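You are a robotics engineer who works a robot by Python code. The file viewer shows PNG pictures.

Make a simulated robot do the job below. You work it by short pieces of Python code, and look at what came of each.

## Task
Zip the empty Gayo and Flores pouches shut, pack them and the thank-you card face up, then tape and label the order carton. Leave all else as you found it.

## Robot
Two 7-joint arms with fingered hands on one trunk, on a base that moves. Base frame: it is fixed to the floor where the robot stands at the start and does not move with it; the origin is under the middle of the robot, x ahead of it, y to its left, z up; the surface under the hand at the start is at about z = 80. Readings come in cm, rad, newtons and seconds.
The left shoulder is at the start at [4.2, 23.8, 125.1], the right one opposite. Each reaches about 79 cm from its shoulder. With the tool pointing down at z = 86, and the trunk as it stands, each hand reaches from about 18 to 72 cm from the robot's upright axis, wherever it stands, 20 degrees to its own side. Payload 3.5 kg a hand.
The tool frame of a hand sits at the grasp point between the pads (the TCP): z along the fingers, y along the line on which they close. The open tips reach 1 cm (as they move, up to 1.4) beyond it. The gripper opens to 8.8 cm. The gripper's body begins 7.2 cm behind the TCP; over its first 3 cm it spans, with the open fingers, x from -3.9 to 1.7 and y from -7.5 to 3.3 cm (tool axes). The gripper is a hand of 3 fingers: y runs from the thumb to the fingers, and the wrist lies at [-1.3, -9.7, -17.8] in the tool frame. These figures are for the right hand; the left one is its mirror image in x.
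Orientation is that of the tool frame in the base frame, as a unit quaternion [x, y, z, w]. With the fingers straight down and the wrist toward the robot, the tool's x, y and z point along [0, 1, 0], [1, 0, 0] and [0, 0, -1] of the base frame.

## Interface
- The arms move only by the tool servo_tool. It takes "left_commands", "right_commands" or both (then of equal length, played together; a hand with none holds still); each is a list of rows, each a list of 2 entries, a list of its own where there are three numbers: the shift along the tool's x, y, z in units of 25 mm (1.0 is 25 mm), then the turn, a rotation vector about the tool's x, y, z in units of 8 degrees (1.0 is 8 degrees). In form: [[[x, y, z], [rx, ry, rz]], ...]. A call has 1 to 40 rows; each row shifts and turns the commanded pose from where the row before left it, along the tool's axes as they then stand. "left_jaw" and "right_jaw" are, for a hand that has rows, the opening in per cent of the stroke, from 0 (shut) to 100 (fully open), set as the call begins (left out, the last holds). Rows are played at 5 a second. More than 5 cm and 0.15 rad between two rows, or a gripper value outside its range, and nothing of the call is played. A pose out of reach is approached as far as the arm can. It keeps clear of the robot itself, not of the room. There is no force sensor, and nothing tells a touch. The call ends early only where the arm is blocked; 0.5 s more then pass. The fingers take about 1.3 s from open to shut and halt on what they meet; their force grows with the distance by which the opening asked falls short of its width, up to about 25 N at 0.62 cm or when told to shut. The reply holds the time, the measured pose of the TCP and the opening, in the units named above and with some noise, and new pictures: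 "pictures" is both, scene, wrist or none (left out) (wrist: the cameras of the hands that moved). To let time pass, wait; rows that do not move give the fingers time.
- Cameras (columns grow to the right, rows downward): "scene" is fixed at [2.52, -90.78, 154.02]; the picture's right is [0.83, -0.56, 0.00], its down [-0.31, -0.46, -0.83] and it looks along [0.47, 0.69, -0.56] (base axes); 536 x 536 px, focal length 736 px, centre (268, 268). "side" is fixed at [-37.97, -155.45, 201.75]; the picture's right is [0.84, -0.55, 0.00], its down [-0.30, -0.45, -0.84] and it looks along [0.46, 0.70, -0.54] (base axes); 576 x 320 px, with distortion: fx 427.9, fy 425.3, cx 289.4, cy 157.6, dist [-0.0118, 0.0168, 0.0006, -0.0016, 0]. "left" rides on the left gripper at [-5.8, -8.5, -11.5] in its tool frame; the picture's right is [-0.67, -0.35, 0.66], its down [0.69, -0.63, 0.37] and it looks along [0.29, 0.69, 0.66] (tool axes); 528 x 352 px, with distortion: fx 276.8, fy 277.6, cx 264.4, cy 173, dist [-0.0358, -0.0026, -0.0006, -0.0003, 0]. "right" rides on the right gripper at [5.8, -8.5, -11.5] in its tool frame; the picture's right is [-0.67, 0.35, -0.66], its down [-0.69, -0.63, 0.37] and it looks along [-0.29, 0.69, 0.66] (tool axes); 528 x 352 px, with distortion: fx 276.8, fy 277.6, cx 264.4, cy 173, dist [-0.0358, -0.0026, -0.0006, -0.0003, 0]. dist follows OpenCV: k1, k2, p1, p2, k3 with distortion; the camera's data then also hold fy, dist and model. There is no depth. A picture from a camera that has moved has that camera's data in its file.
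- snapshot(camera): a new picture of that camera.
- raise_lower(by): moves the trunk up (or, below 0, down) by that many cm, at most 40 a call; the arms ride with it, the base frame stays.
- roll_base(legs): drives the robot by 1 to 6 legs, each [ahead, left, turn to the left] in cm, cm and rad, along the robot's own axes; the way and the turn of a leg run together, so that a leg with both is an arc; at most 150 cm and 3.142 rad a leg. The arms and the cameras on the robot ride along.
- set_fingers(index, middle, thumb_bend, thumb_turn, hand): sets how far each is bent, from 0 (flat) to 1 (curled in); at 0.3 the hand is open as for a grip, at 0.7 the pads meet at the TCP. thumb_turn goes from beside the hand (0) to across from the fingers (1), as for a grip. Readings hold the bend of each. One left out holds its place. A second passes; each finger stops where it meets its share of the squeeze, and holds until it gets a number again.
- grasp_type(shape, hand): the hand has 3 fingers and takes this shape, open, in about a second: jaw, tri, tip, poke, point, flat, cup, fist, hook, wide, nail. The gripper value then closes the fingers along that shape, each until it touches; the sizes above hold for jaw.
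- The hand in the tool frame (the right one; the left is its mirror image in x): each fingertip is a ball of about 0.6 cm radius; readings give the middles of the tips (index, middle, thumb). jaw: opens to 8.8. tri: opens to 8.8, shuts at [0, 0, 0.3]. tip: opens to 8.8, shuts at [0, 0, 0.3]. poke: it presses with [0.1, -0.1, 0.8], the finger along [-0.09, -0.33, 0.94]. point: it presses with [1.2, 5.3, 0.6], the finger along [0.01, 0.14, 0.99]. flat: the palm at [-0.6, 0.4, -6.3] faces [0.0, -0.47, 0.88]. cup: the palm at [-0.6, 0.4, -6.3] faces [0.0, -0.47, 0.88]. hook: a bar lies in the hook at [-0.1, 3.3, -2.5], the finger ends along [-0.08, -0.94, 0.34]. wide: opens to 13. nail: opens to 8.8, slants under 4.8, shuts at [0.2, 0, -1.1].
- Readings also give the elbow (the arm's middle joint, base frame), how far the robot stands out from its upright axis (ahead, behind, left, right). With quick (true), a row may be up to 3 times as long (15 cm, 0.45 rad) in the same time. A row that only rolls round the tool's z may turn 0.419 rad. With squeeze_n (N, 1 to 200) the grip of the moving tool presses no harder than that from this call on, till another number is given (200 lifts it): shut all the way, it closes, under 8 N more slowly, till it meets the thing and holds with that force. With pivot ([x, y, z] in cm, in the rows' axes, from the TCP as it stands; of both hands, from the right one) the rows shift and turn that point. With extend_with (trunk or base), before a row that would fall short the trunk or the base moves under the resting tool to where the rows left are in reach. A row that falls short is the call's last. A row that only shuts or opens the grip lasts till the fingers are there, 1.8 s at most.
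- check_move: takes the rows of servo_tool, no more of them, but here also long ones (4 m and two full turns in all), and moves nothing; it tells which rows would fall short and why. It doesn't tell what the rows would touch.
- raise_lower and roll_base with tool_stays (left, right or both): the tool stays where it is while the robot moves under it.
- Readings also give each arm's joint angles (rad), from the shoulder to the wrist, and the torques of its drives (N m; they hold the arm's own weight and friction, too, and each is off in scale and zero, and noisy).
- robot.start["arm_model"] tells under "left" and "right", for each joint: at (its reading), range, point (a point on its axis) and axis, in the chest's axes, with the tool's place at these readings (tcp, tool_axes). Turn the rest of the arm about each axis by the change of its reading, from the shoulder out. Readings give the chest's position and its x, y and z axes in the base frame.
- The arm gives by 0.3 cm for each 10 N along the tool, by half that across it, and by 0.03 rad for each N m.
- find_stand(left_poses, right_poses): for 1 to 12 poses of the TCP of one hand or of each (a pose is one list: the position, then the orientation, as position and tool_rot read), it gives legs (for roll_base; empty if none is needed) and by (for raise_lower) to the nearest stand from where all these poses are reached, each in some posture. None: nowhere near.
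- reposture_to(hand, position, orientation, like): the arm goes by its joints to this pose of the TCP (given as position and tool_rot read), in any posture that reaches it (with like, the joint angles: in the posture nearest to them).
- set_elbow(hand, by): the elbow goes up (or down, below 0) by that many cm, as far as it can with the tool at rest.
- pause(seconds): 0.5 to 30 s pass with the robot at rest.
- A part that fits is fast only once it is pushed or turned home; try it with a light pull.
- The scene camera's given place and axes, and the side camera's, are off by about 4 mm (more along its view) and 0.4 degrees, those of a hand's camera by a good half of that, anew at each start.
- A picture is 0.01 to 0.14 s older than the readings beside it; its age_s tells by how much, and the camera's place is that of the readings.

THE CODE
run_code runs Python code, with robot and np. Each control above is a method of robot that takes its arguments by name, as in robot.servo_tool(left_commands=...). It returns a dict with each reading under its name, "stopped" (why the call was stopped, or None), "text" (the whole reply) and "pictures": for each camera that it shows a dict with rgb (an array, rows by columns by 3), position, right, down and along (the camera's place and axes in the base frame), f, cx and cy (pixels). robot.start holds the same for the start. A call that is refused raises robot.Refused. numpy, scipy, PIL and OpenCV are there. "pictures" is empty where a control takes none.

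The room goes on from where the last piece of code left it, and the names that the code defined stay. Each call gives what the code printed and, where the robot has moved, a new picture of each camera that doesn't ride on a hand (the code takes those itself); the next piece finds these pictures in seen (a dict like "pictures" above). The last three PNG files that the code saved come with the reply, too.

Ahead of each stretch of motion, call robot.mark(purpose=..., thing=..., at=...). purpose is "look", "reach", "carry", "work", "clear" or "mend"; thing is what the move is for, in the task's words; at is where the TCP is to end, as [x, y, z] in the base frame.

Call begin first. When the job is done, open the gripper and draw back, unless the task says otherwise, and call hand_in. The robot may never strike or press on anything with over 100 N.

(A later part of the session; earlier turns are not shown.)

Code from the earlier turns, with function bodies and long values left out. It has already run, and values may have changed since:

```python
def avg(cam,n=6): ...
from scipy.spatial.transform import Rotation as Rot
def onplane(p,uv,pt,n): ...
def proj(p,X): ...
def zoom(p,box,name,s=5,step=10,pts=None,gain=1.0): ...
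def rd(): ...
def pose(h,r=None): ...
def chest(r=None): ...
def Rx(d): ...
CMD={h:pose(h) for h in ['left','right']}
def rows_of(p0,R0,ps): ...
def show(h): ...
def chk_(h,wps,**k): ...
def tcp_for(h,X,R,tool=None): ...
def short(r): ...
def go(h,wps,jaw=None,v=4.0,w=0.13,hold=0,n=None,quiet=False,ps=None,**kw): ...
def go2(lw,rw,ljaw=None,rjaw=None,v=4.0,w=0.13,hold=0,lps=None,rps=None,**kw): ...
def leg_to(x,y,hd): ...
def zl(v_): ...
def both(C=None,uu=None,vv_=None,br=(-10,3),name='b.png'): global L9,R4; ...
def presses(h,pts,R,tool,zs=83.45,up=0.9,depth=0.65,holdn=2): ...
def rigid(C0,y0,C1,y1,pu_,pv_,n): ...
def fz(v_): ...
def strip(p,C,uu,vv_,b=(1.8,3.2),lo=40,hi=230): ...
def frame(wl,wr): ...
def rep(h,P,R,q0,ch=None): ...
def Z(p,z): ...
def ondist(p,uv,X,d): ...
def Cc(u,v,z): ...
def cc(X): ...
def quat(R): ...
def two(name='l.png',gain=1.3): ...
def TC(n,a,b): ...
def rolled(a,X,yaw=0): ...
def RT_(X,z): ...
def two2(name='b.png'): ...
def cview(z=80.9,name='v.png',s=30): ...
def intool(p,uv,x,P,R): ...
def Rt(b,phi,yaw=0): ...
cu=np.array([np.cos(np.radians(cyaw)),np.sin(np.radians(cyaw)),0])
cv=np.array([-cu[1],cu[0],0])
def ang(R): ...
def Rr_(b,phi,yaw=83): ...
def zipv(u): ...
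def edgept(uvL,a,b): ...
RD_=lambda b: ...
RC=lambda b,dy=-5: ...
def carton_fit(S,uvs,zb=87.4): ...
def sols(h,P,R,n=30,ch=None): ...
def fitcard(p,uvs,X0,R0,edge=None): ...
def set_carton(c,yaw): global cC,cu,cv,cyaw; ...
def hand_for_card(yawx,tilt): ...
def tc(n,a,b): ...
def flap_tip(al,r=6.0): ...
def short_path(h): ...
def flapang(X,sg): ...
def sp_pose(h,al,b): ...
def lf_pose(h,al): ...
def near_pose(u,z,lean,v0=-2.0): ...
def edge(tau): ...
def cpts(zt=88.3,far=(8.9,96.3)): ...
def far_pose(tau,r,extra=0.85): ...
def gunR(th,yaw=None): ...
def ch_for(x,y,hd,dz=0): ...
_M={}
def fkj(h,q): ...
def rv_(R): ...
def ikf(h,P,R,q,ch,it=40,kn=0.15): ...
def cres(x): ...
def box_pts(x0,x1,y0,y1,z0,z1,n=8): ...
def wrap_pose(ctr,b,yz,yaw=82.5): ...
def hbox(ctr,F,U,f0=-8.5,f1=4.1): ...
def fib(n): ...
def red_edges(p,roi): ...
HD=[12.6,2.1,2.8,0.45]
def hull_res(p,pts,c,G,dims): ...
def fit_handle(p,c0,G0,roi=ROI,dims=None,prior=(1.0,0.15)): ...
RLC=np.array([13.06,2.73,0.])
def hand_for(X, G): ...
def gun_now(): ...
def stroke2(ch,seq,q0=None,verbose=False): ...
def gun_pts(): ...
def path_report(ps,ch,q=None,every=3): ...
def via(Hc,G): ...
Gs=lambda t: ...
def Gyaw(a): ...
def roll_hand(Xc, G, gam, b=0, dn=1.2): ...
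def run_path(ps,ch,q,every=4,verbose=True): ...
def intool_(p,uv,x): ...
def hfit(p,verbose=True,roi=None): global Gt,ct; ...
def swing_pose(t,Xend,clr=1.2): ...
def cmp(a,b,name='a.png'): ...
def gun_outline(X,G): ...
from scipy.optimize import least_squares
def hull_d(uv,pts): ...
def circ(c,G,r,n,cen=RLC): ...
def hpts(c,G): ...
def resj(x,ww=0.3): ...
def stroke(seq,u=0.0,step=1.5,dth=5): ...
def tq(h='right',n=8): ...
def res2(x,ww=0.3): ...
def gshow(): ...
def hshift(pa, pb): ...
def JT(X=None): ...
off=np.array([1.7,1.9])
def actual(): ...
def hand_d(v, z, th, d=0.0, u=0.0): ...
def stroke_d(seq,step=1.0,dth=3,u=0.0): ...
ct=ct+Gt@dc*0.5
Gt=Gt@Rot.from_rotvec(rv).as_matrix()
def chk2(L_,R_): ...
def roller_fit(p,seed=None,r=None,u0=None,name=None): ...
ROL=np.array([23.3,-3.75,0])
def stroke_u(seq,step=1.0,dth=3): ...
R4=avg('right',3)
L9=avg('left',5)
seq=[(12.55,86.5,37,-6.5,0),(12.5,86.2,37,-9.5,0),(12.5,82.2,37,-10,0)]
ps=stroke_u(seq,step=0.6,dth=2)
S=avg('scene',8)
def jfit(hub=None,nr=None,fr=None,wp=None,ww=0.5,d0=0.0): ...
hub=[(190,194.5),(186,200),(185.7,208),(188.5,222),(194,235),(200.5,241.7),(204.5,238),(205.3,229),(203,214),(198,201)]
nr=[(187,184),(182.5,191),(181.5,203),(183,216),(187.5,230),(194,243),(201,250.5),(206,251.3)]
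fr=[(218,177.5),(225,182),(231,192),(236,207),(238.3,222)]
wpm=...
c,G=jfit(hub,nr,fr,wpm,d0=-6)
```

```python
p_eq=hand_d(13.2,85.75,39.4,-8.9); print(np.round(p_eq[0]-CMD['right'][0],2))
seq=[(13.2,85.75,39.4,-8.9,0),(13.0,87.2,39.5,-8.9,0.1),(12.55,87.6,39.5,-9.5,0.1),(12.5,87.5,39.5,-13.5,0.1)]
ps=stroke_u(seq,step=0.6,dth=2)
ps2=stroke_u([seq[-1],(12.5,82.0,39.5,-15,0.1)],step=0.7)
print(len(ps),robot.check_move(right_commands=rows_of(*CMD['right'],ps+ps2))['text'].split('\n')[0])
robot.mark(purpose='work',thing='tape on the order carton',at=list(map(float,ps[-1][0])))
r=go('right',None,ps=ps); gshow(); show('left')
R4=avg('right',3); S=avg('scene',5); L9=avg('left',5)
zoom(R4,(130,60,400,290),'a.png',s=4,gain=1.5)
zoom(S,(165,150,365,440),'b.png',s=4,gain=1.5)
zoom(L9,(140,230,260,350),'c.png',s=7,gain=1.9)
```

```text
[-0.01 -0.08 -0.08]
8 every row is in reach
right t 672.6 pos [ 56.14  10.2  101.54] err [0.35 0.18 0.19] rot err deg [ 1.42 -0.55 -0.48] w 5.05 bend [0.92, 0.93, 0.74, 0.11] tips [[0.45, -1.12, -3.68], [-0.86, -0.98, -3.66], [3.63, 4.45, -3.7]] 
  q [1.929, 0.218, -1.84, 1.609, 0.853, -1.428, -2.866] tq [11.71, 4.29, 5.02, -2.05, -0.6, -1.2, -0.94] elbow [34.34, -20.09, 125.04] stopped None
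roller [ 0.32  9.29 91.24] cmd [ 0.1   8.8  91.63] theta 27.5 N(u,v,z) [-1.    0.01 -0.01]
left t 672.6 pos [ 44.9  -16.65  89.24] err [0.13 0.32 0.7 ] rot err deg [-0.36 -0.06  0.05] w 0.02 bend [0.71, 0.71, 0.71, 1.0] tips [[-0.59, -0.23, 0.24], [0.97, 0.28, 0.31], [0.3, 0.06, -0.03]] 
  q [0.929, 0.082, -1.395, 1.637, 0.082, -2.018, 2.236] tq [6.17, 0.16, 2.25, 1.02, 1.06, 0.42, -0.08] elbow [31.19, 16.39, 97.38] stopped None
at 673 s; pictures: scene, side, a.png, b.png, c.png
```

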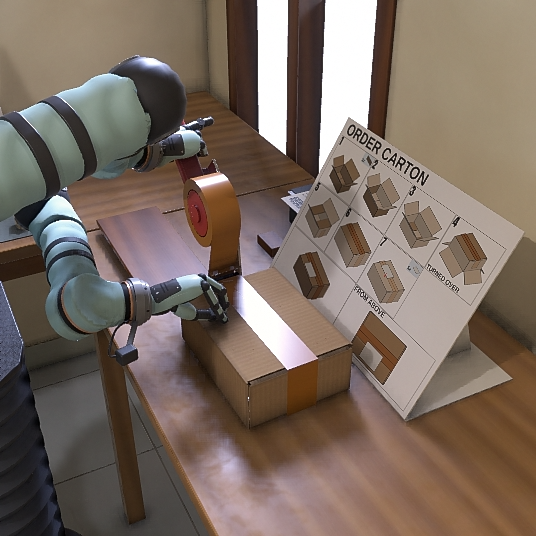

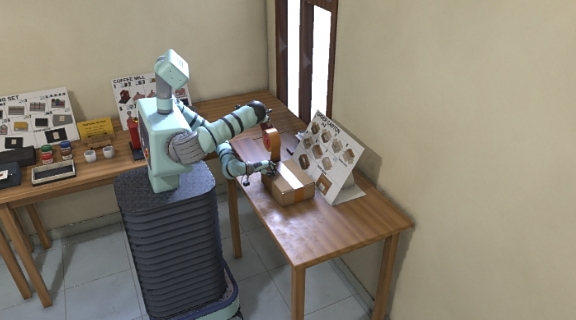

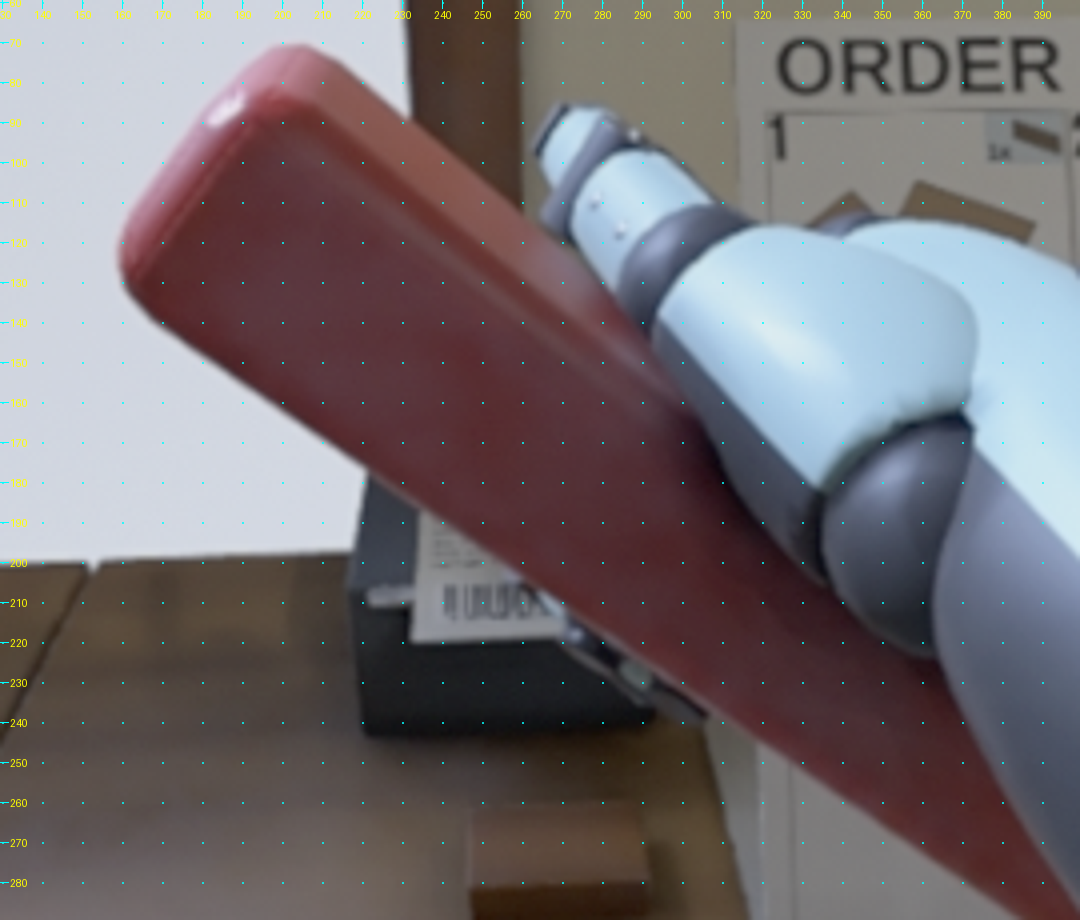

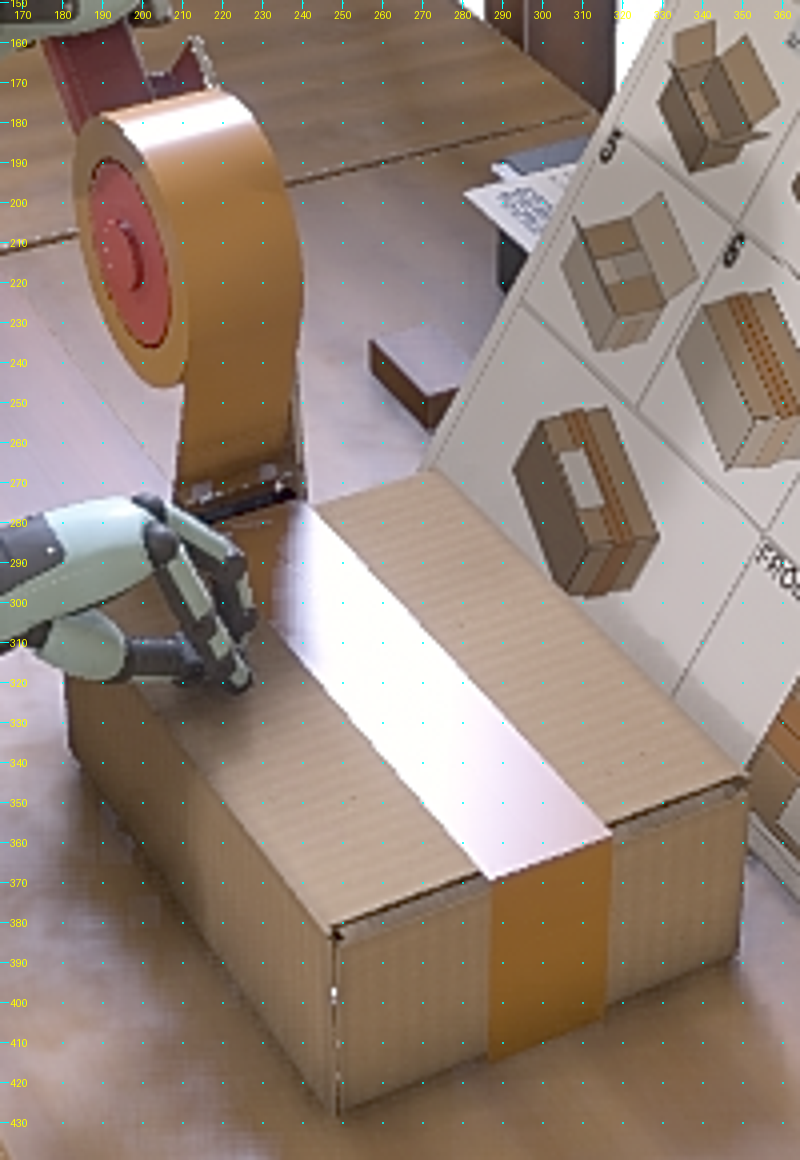

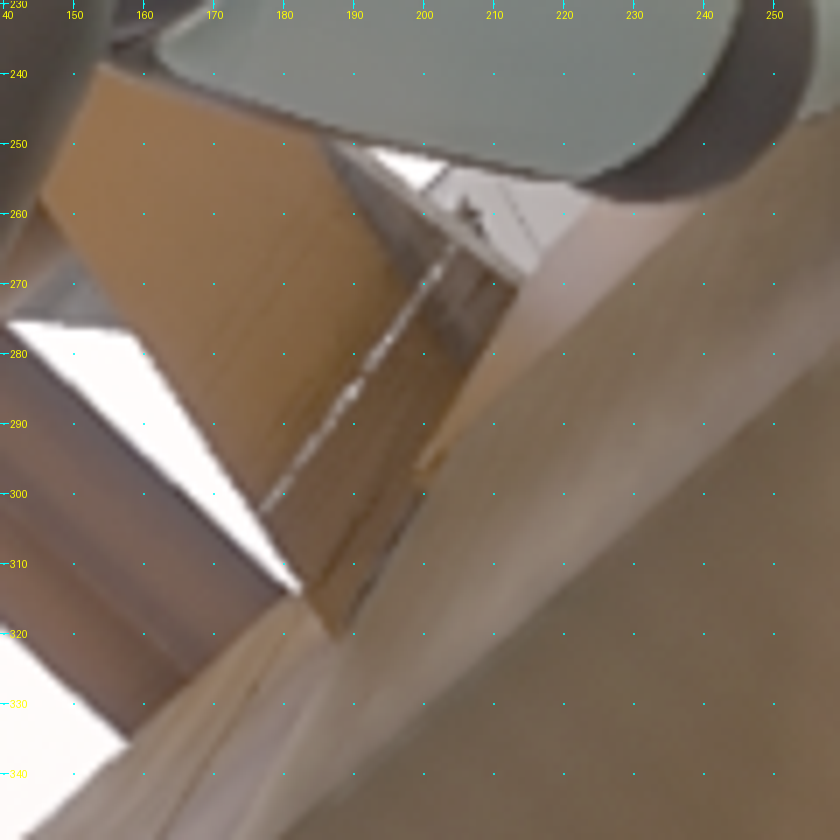

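```python
wpm=[(159.5,125),(162,113),(171,99),(182,84),(195,72.5),(203,70),(211,72.5),(231,88),(262,113),(161,132),(168,140),(200,162),(221,177),(320,246),(355,269),(375,282)]
hub=np.array(hub)+[1.7,-5.7]; nr=np.array(nr)+[1.6,-5.9]; fr=np.array(fr)+[2,-5.8]
c,G=jfit(None,None,None,wpm,d0=-11,ww=1); c,G=jfit(hub,nr,fr,wpm,d0=-11)
for px,u_ in (((177,302.5),-2.7),((204,264.5),2.3)): print(np.round(cc(onplane(L9,px,Cc(u_,0,0),cu)),2))
print('left wall corner by left cam');
zoom(L9,(120,280,260,352),'a.png',s=8,gain=1.9,pts=[Cc(u,11.25,88.5) for u in (-8.2,-6,-4,-2.4,0,2.4)]+[Cc(u,10.9,88.5) for u in (-8.2,-6,-4,-2.4,0,2.4)])
zoom(S,(170,255,290,350),'b.png',s=9,gain=1.6)
```

```text
in-hand rot [ -2.7  -1.7 -13.7] shift [ 0.14 -0.12  0.23] off [1.7 1.9] rms 0.57
roller [-0.83 13.09 87.02] teeth [-0.7  12.29 89.68] theta 41.1 N [-1.    0.01  0.05]
in-hand rot [ -1.3  -0.4 -14.3] shift [ 0.11 -0.22  0.06] off [1.5 2. ] rms 0.38
roller [ 0.03 13.38 86.75] teeth [ 0.07 12.55 89.4 ] theta 41.8 N [-1.    0.    0.01]
[-2.7  12.96 89.35]
[ 2.3  12.58 89.38]
left wall corner by left cam
at 673 s; pictures: a.png, b.png
```

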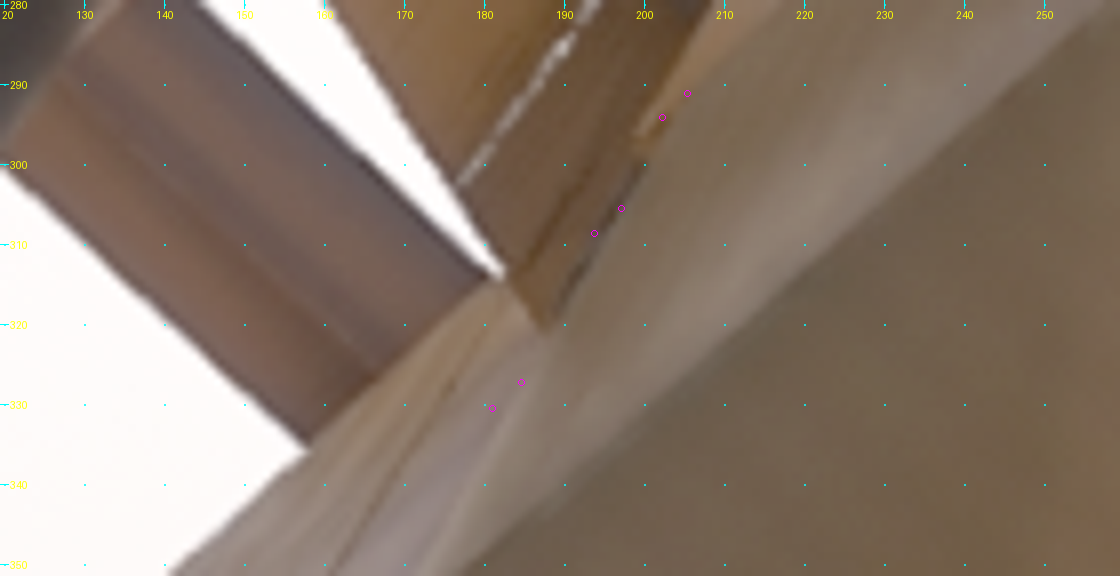

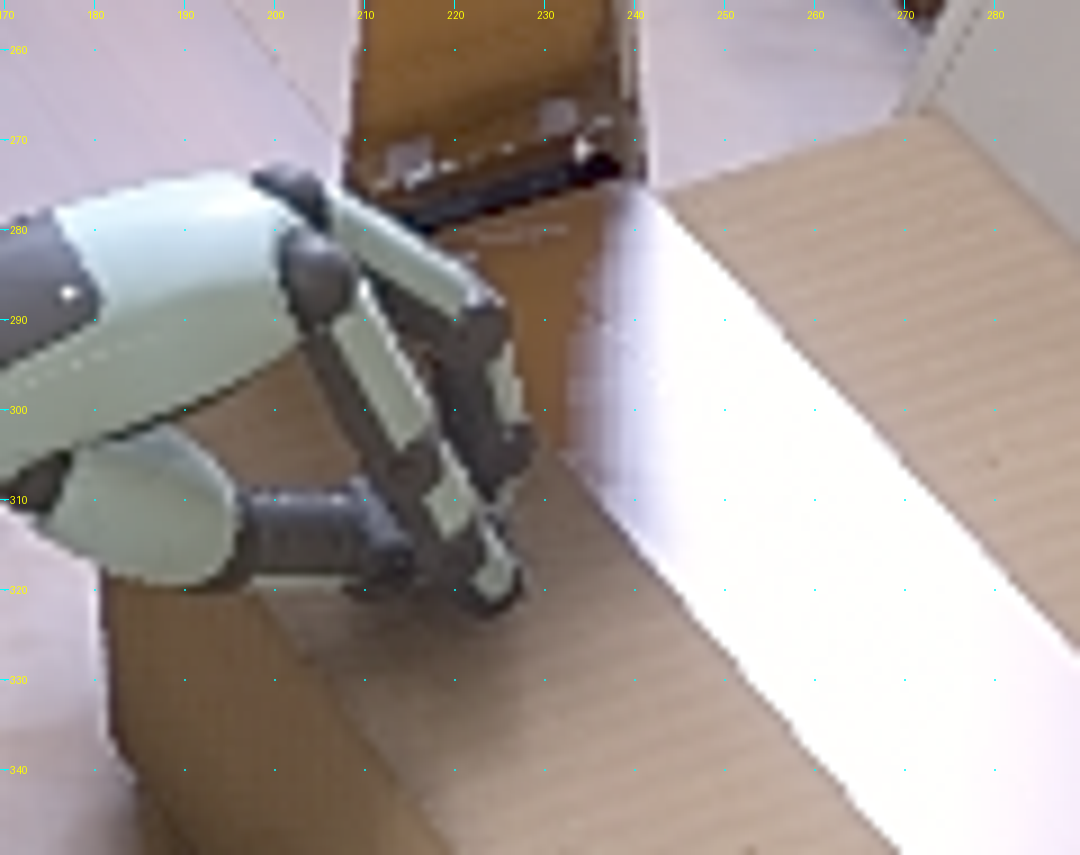

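```python
L9=avg('left',10)
X=c+G@ROL
for u_ in (2.4,2.8):
    for px in ((190,250),(200,258.5),(213.5,269.5)):
        W=onplane(L9,px,Cc(u_,0,0),cu); print(u_,px,np.round(cc(W),2),'gun FU',np.round((G.T@(W-X))[:2],2))
for px in ((239,250),(241,262),(241.7,275)):
    W=onplane(S,np.array(px)-off,Cc(2.9,0,0),cu); print('scene',px,np.round(cc(W),2),np.round((G.T@(W-X))[:2],2))
zoom(L9,(165,240,245,330),'a.png',s=12,gain=2.0,pts=np.vstack([circ(c,G,1.2,2.6,cen=ROL)[::10],circ(c,G,1.2,-2.6,cen=ROL)[::10]]))
Sx=dict(S); Sx['cx']=S['cx']+off[0]; Sx['cy']=S['cy']+off[1]
zoom(Sx,(200,255,260,300),'b.png',s=18,gain=1.6,pts=np.vstack([circ(c,G,1.2,2.6,cen=ROL)[::10],circ(c,G,1.2,-2.6,cen=ROL)[::10]]))
```

```text
2.4 (190, 250) [ 2.4  12.56 91.15] gun FU [-2.36  3.85]
2.4 (200, 258.5) [ 2.4  12.49 90.  ] gun FU [-1.53  3.04]
2.4 (213.5, 269.5) [ 2.4  12.35 88.46] gun FU [-0.41  1.99]
2.8 (190, 250) [ 2.8  12.83 91.14] gun FU [-2.55  3.66]
2.8 (200, 258.5) [ 2.8  12.75 89.96] gun FU [-1.71  2.84]
2.8 (213.5, 269.5) [ 2.8  12.61 88.4 ] gun FU [-0.57  1.77]
scene (239, 250) [ 2.9  12.94 92.1 ] [-3.28  4.31]
scene (241, 262) [ 2.9  12.34 90.2 ] [-1.55  3.29]
scene (241.7, 275) [ 2.9  12.2  87.79] [0.15 1.59]
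at 673 s; pictures: a.png, b.png
```

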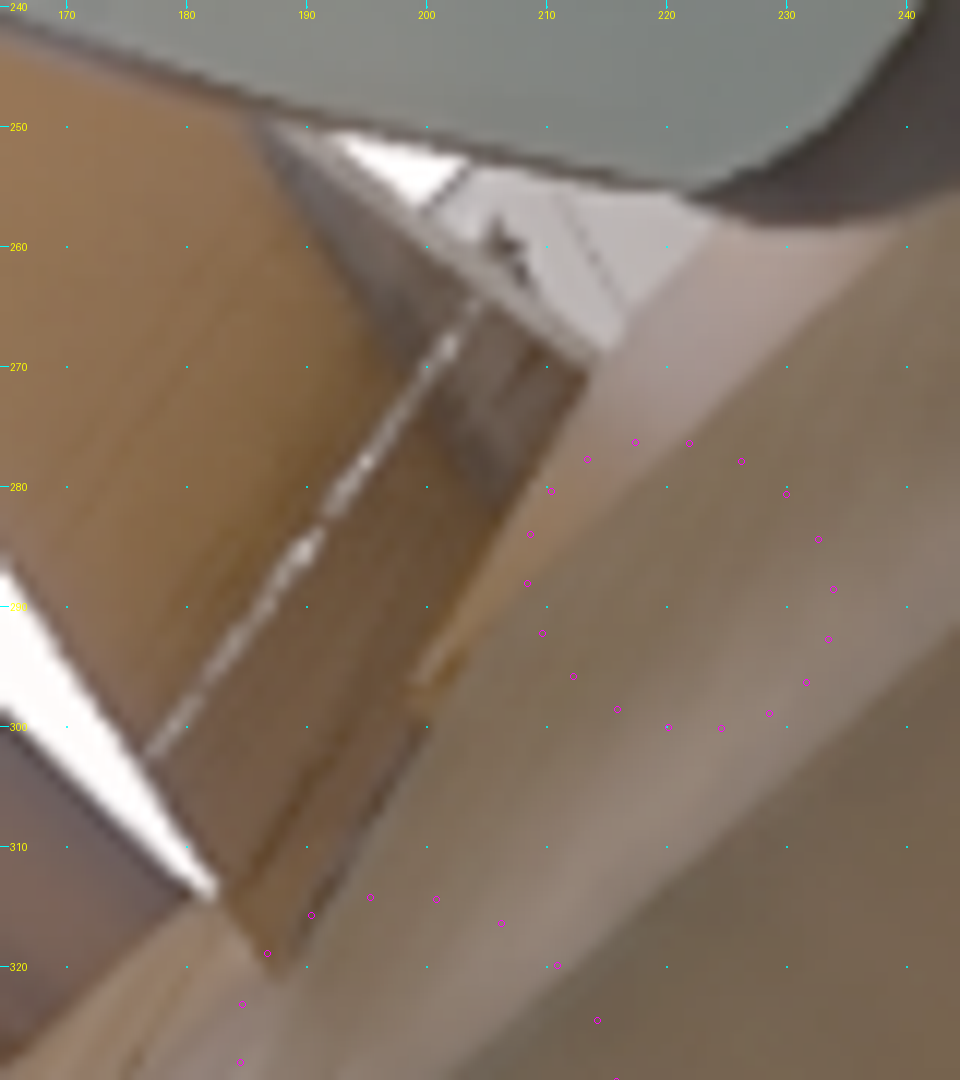

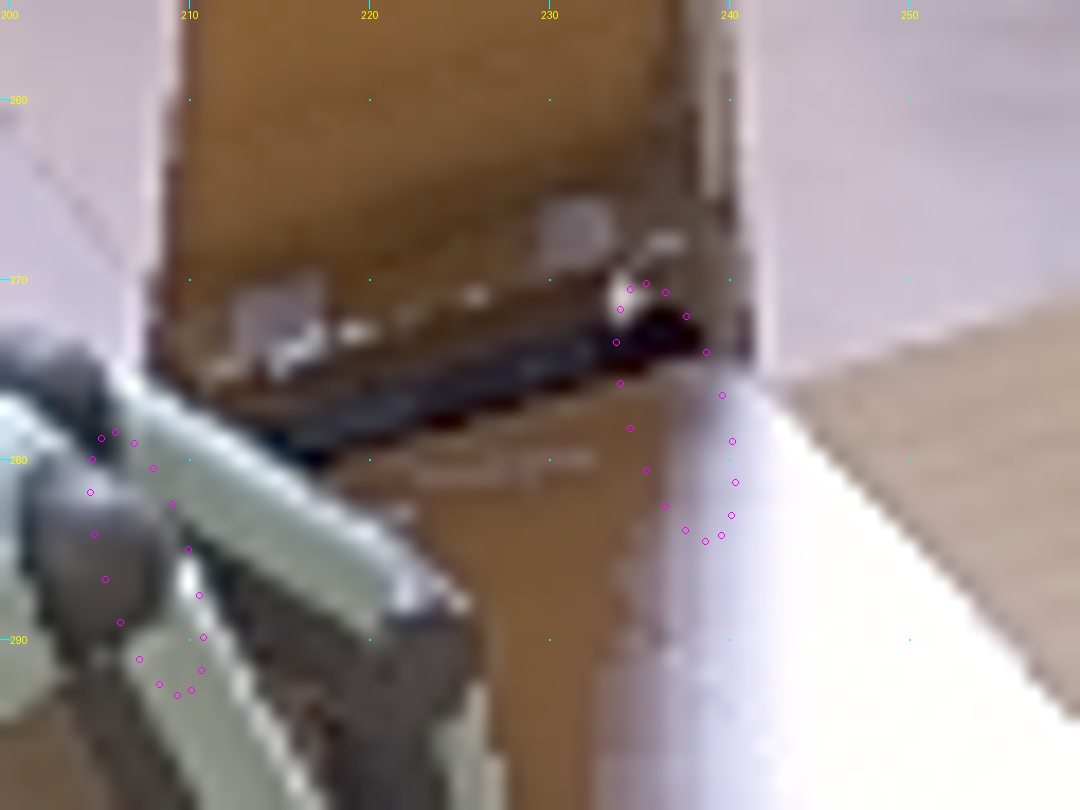

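```python
p_eq=hand_d(13.3,86.8,41.8,-15.8,0.1); print(np.round(cc(p_eq[0])-cc(CMD['right'][0]),2))
print('tape corner',np.round(cc(onplane(L9,(199,297),Cc(-2.4,0,0),cu)),2))
for th,d in ((41,-18),(39,-18),(37,-18),(35,-18)):
    seq=[(13.3,86.8,41.8,-15.8,0.1),(13.25,86.0,(th+41.8)/2,-17.5,0.1),(13.25,85.0,th,d,0.1),(13.25,82.3,th,d,0.1)]
    ps=stroke_u(seq,step=0.7)
    print(th,robot.check_move(right_commands=rows_of(*CMD['right'],ps))['text'].split('\n')[0][:200])
    q,e,m=run_path(ps,chest(),np.array(rd()['right_joint angles']),verbose=False); print(np.round(q,2),e,m)
```

```text
[-0.    0.08 -0.09]
tape corner [-2.4  11.61 88.51]
41 every row is in reach
[ 2.03  0.06 -2.08  1.52  0.89 -1.3  -2.74] 4.791327784843074e-13 0.14204482623835535
39 every row is in reach
[ 2.03  0.03 -2.1   1.48  0.93 -1.28 -2.78] 6.5137302187708e-13 0.13419352795270933
37 every row is in reach
[ 2.04 -0.01 -2.11  1.45  0.96 -1.27 -2.81] 9.00424202625986e-13 0.12630360720746925
35 every row is in reach
[ 2.04 -0.04 -2.13  1.41  0.99 -1.26 -2.85] 1.3639799910146985e-12 0.09588243208661851
at 673 s; pictures: scene, side
```

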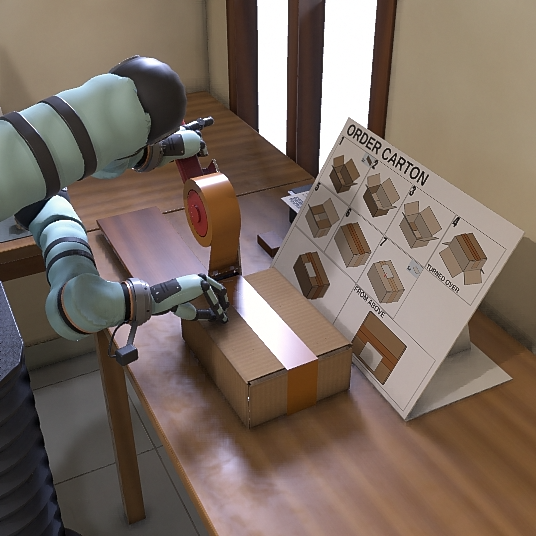

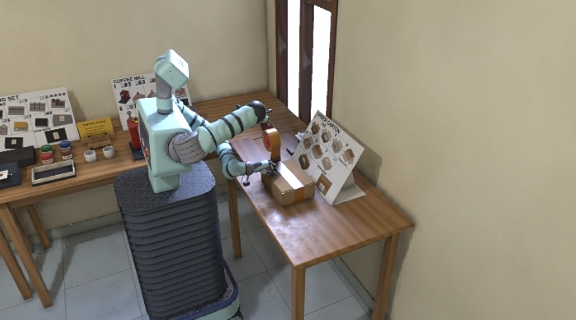

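```python
seq=[(13.3,86.8,41.8,-15.8,0.1),(13.25,86.6,39.5,-18,0.1),(13.25,85.8,37,-19,0.1)]
ps=stroke_u(seq,step=0.5,dth=1.2)
print(robot.check_move(right_commands=rows_of(*CMD['right'],ps))['text'].split('\n')[0][:200])
robot.mark(purpose='work',thing='tape on the order carton',at=list(map(float,hand_d(13.25,83,37,-19,0.1)[0])))
r=go('right',None,ps=ps); gshow(); show('left')
R4=avg('right',3); S=avg('scene',5); L9=avg('left',5)
zoom(R4,(130,30,400,300),'a.png',s=4,gain=1.5)
zoom(S,(165,150,365,440),'b.png',s=4,gain=1.5)
zoom(L9,(120,220,260,350),'c.png',s=7,gain=1.9)
```

```text
every row is in reach
right t 673.9 pos [56.14 11.33 98.74] err [0.25 0.37 0.07] rot err deg [ 1.3  -0.23 -0.41] w 5.07 bend [0.92, 0.92, 0.73, 0.1] tips [[0.45, -1.12, -3.68], [-0.89, -0.99, -3.6], [3.63, 4.45, -3.7]] 
  q [1.934, 0.124, -1.874, 1.506, 0.937, -1.419, -2.991] tq [10.68, 4.95, 3.33, -1.83, -0.28, -1.28, -1.13] elbow [33.85, -17.23, 124.29] stopped None
roller [ 0.16  9.17 91.6 ] cmd [ 0.1   8.6  92.05] theta 19.3 N(u,v,z) [-1.    0.01 -0.  ]
left t 673.9 pos [ 44.9  -16.64  89.24] err [0.13 0.33 0.7 ] rot err deg [-0.48  0.03  0.17] w 0.02 bend [0.71, 0.71, 0.71, 1.0] tips [[-0.59, -0.23, 0.24], [0.97, 0.28, 0.31], [0.3, 0.06, -0.03]] 
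  q [0.929, 0.08, -1.395, 1.635, 0.082, -2.016, 2.236] tq [5.9, 0.67, 2.13, 1.03, 1.05, 0.24, -0.07] elbow [30.87, 15.99, 97.42] stopped None
at 674 s; pictures: scene, side, a.png, b.png, c.png
```

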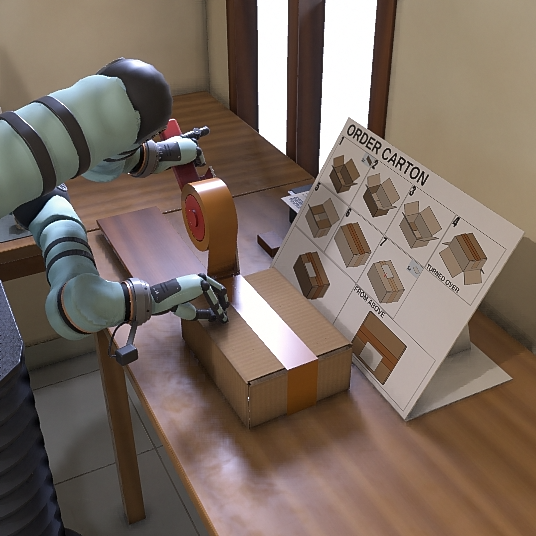

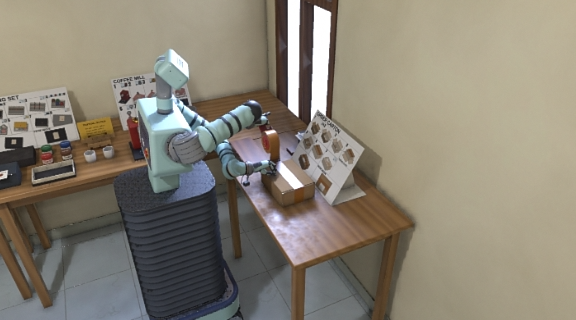

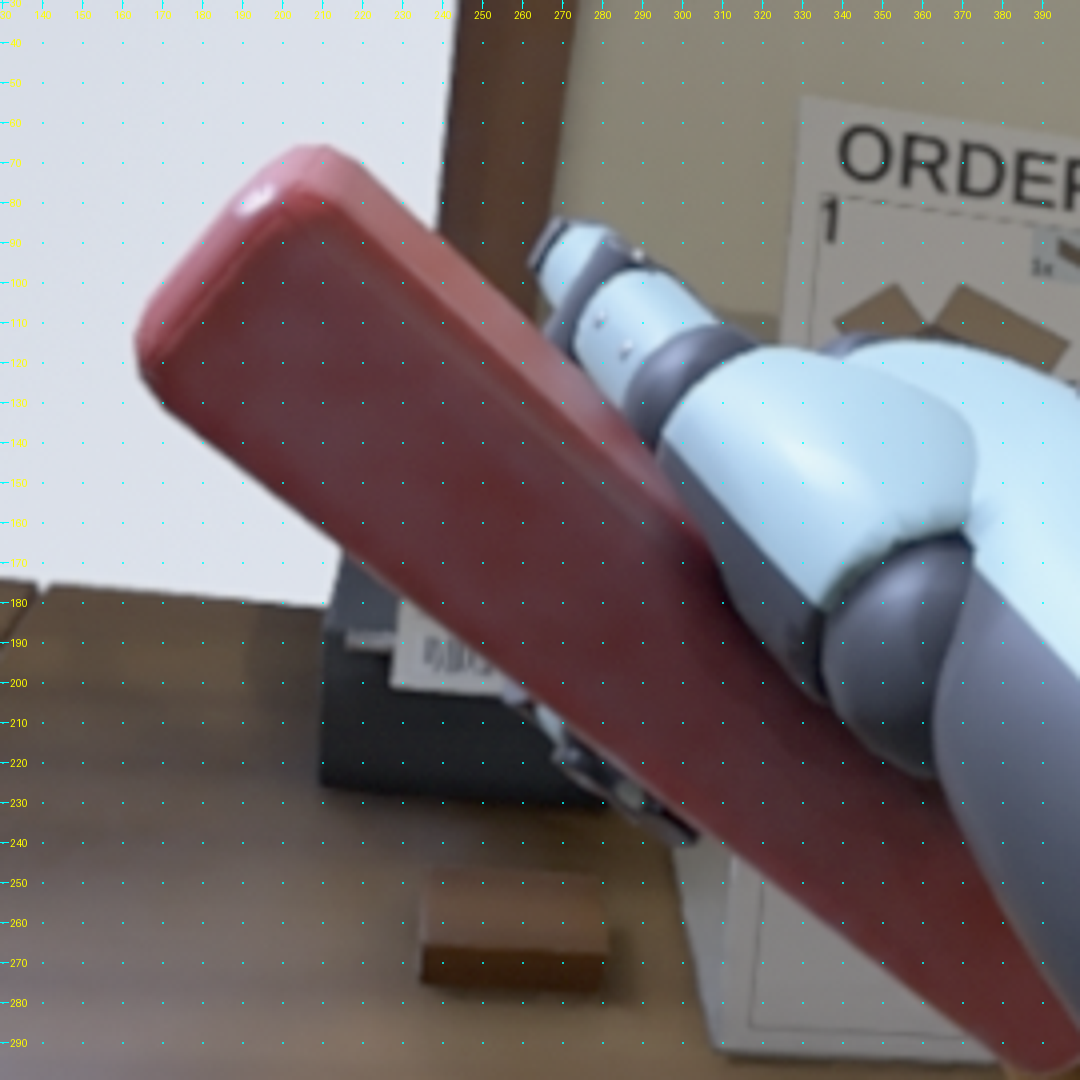

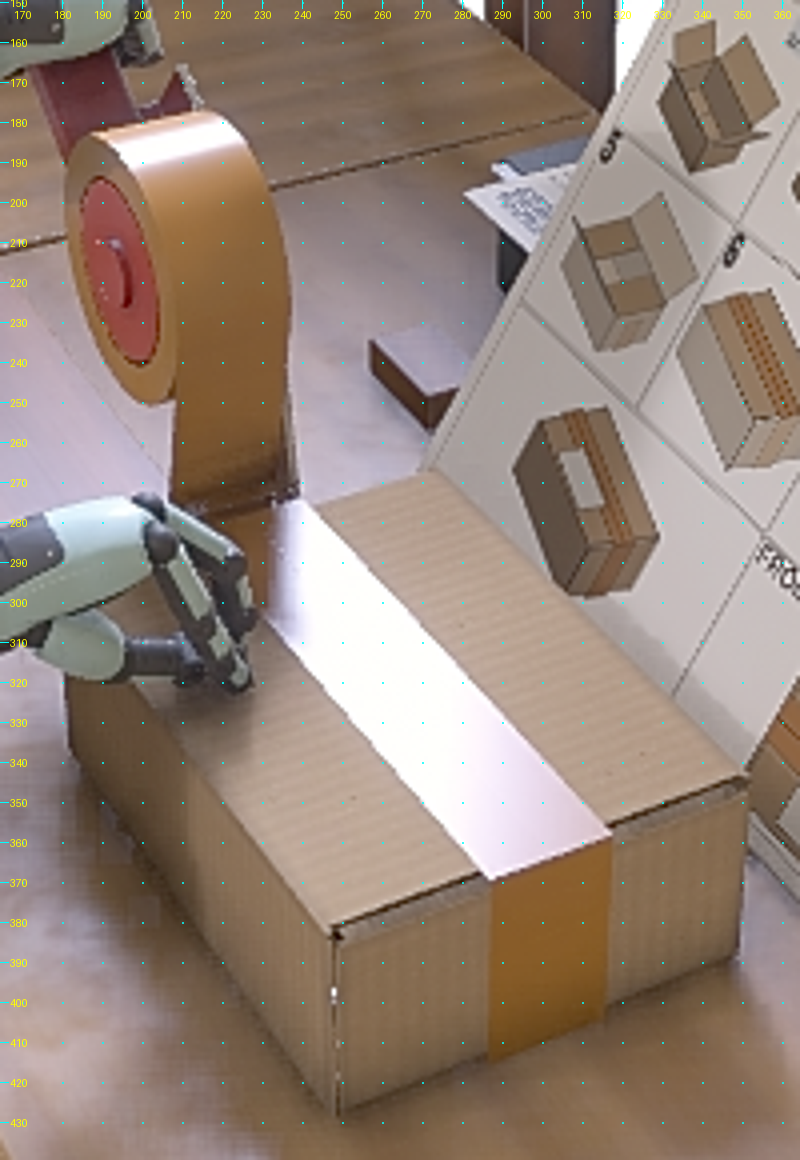

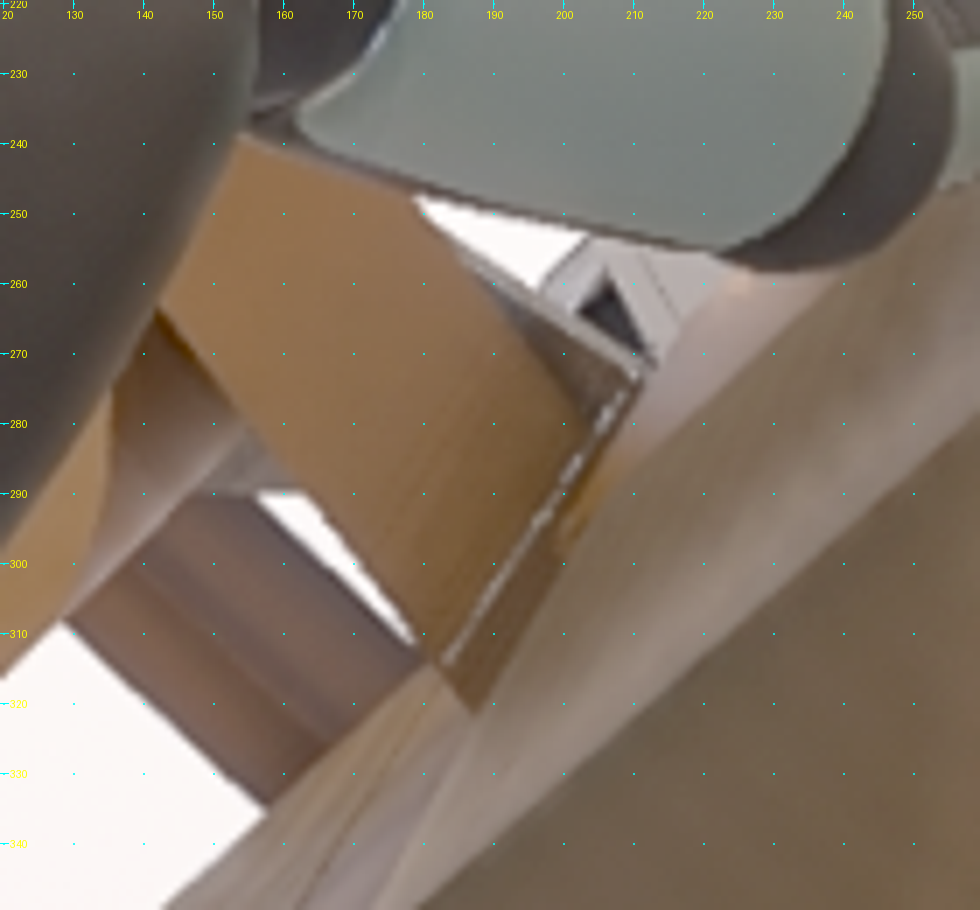

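```python
seq=[(13.25,85.8,37,-19,0.1),(13.2,84.6,37.5,-19.3,0.1),(13.15,82.9,37.5,-19.6,0.1)]
ps=stroke_u(seq,step=0.5,dth=1.2)
print(robot.check_move(right_commands=rows_of(*CMD['right'],ps))['text'].split('\n')[0][:200])
r=go('right',None,ps=ps); gshow(); show('left')
R4=avg('right',3); S=avg('scene',8); L9=avg('left',5)
zoom(R4,(130,30,400,300),'a.png',s=4,gain=1.5)
zoom(S,(160,160,280,300),'b.png',s=8,gain=1.5)
zoom(L9,(120,220,260,350),'c.png',s=7,gain=1.9)
```

```text
every row is in reach
right t 675.5 pos [56.05 11.05 96.02] err [0.19 0.34 0.12] rot err deg [ 1.57 -0.12 -0.33] w 5.07 bend [0.92, 0.92, 0.73, 0.1] tips [[0.45, -1.12, -3.68], [-0.89, -0.99, -3.6], [3.63, 4.45, -3.7]] 
  q [1.881, 0.093, -1.911, 1.473, 0.888, -1.417, -2.958] tq [10.45, 4.9, 2.85, -1.38, -0.15, -1.33, -1.09] elbow [34.08, -16.84, 122.11] stopped None
roller [ 0.12  8.9  88.82] cmd [ 0.1   8.33 89.33] theta 19.5 N(u,v,z) [-1.    0.01  0.  ]
left t 675.5 pos [ 44.9  -16.64  89.24] err [0.13 0.33 0.7 ] rot err deg [-0.41 -0.06  0.2 ] w 0.02 bend [0.71, 0.71, 0.71, 1.0] tips [[-0.59, -0.23, 0.24], [0.97, 0.28, 0.31], [0.3, 0.06, -0.03]] 
  q [0.929, 0.08, -1.395, 1.635, 0.082, -2.016, 2.236] tq [5.84, 0.56, 2.16, 1.44, 1.08, 0.28, -0.06] elbow [30.87, 15.99, 97.42] stopped None
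at 676 s; pictures: scene, side, a.png, b.png, c.png
```

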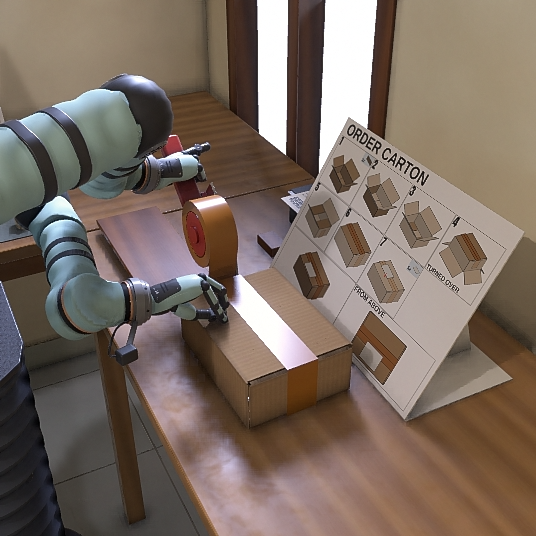

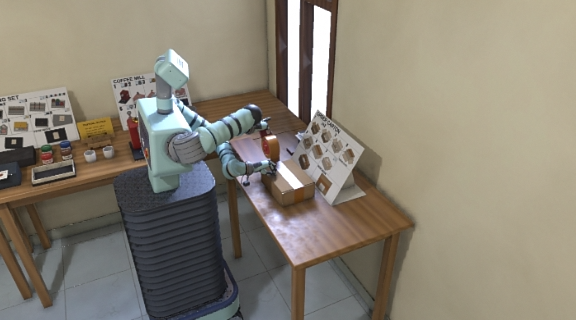

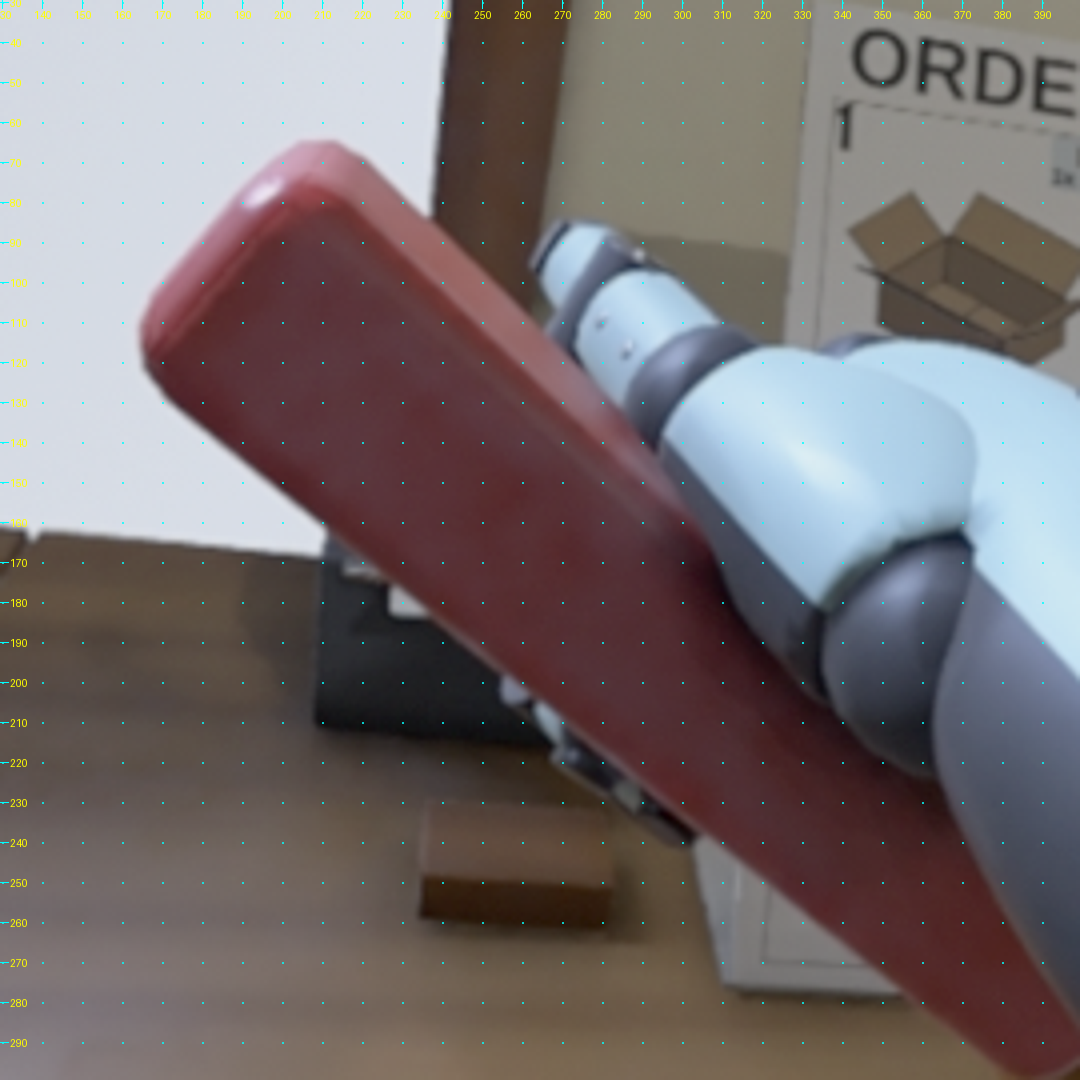

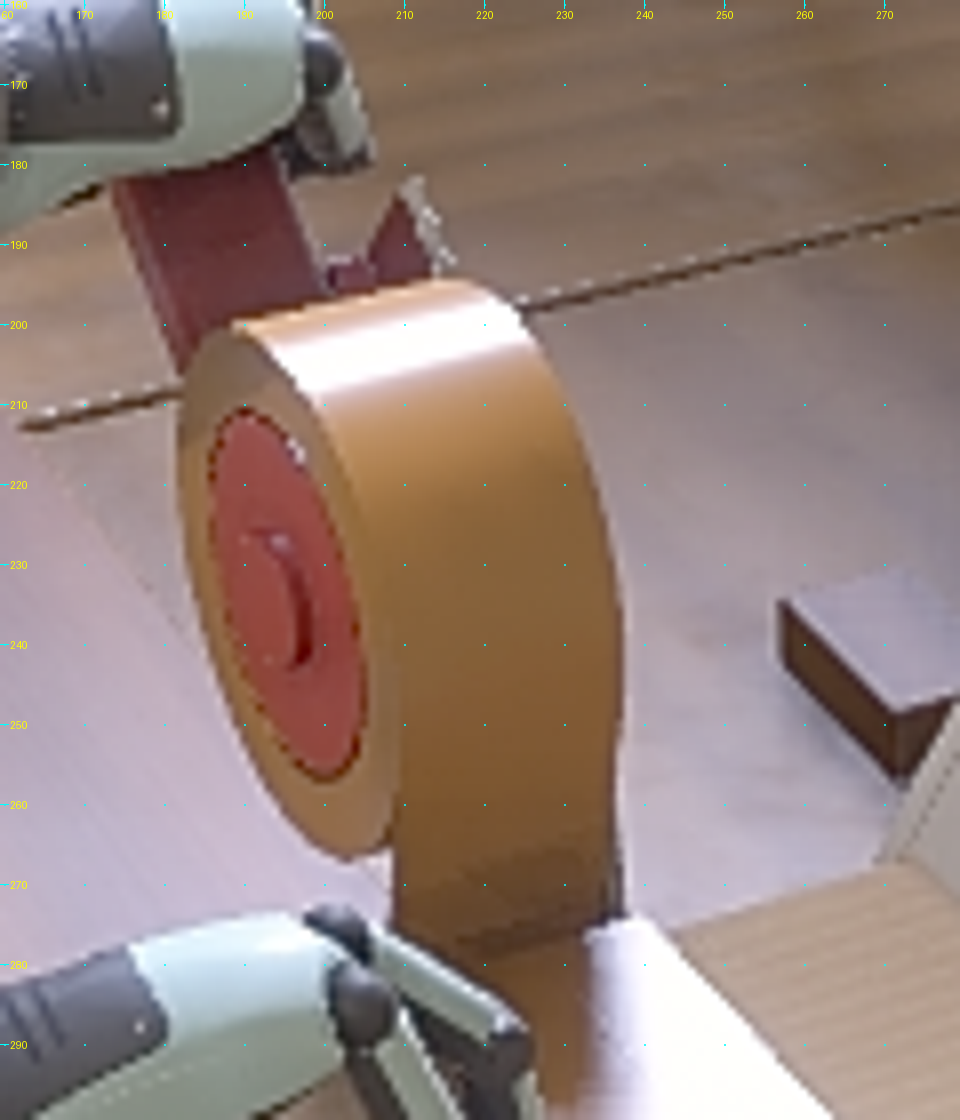

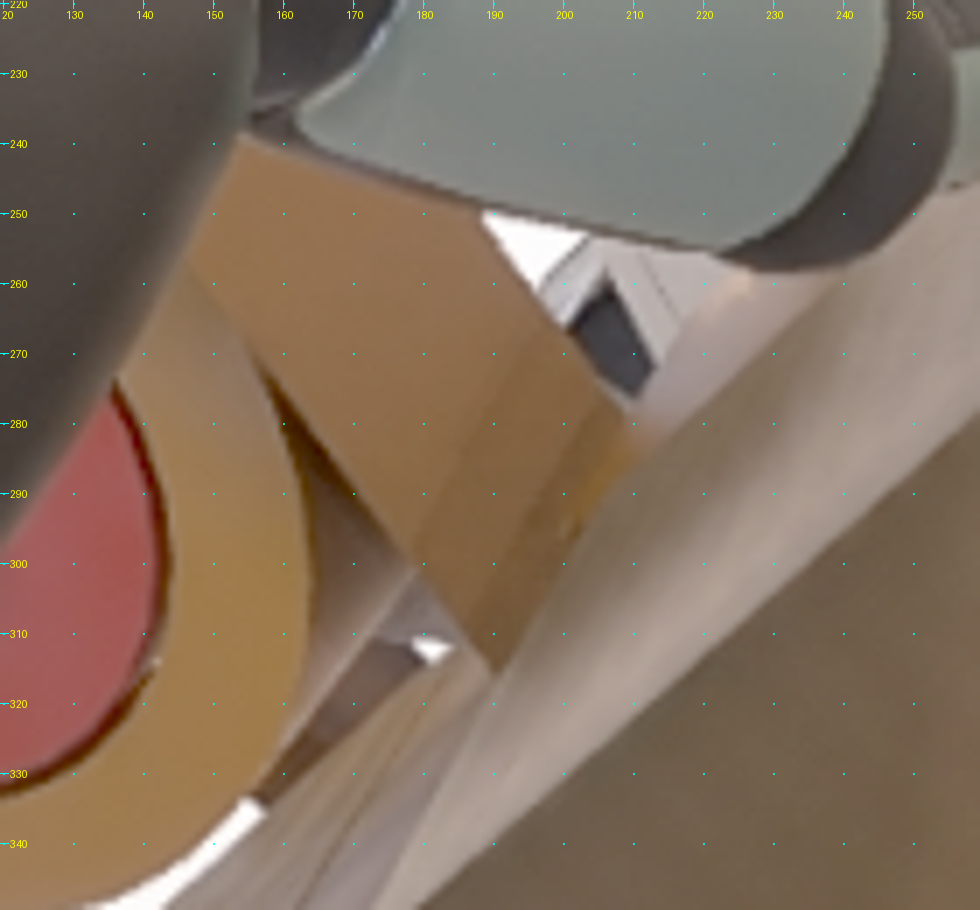

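```python
hub=[(190,210.3),(186,216),(185.7,224),(188.3,237),(194,251),(200,256.8),(204,253),(205,244),(203,229),(198,216.5)]
nr=[(188.5,199.7),(183,206),(181.3,218),(183,232),(187.5,246),(194,259),(200,265.7),(204,267)]
fr=[(217,194.5),(224,199),(230,208),(235,222),(237.5,238)]
wpm=[(164.5,112),(167,102),(177,89),(190,74),(203,65),(211,64.5),(219,69),(237,84),(262,108),(166,121),(172,129),(200,152),(210,160),(312,243),(350,274),(375,295)]
jfit(None,None,None,wpm,d0=-18,ww=1); c,G=jfit(hub,nr,fr,wpm,d0=-18)
print('roll centre',np.round(cc(c+G@RLC),2))
# roll by left cam
pts=np.array([(157,272),(161.5,288),(163.3,302),(161.5,320),(156,333),(148,342)]); hb=np.array([(135.5,274),(141,286),(143,300),(141,315),(134,327),(122,333)])
for u_ in (-2.2,-2.5,-2.8):
    Q=np.array([cc(onplane(L9,q,Cc(u_,0,0),cu)) for q in pts])[:,1:]; H=np.array([cc(onplane(L9,q,Cc(u_,0,0),cu)) for q in hb])[:,1:]
    s=least_squares(lambda x:np.r_[np.linalg.norm(Q-x[:2],axis=1)-5.35,np.linalg.norm(H-x[:2],axis=1)-3.8],[17,94]); print(u_,np.round(s.x,2),np.round(np.sqrt(np.mean(s.fun**2)),2))
```

```text
in-hand rot [ -6.1  -3.3 -17.4] shift [ 0.14 -0.07  0.32] off [1.7 1.9] rms 0.58
roller [-2.24 13.14 83.15] teeth [-1.92 12.54 85.85] theta 36.7 N [-0.99  0.01  0.12]
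in-hand rot [ -2.5  -1.  -18.4] shift [ 0.05 -0.24 -0.11] off [1.3 1.9] rms 0.46
roller [-0.46 13.55 82.64] teeth [-0.33 12.91 85.34] theta 37.8 N [-1.   -0.    0.05]
roll centre [ 0.08 17.66 94.03]
-2.2 [17.72 94.01] 0.06
-2.5 [17.42 94.05] 0.05
-2.8 [17.12 94.09] 0.04
at 676 s; pictures: none, as the robot has not moved
```

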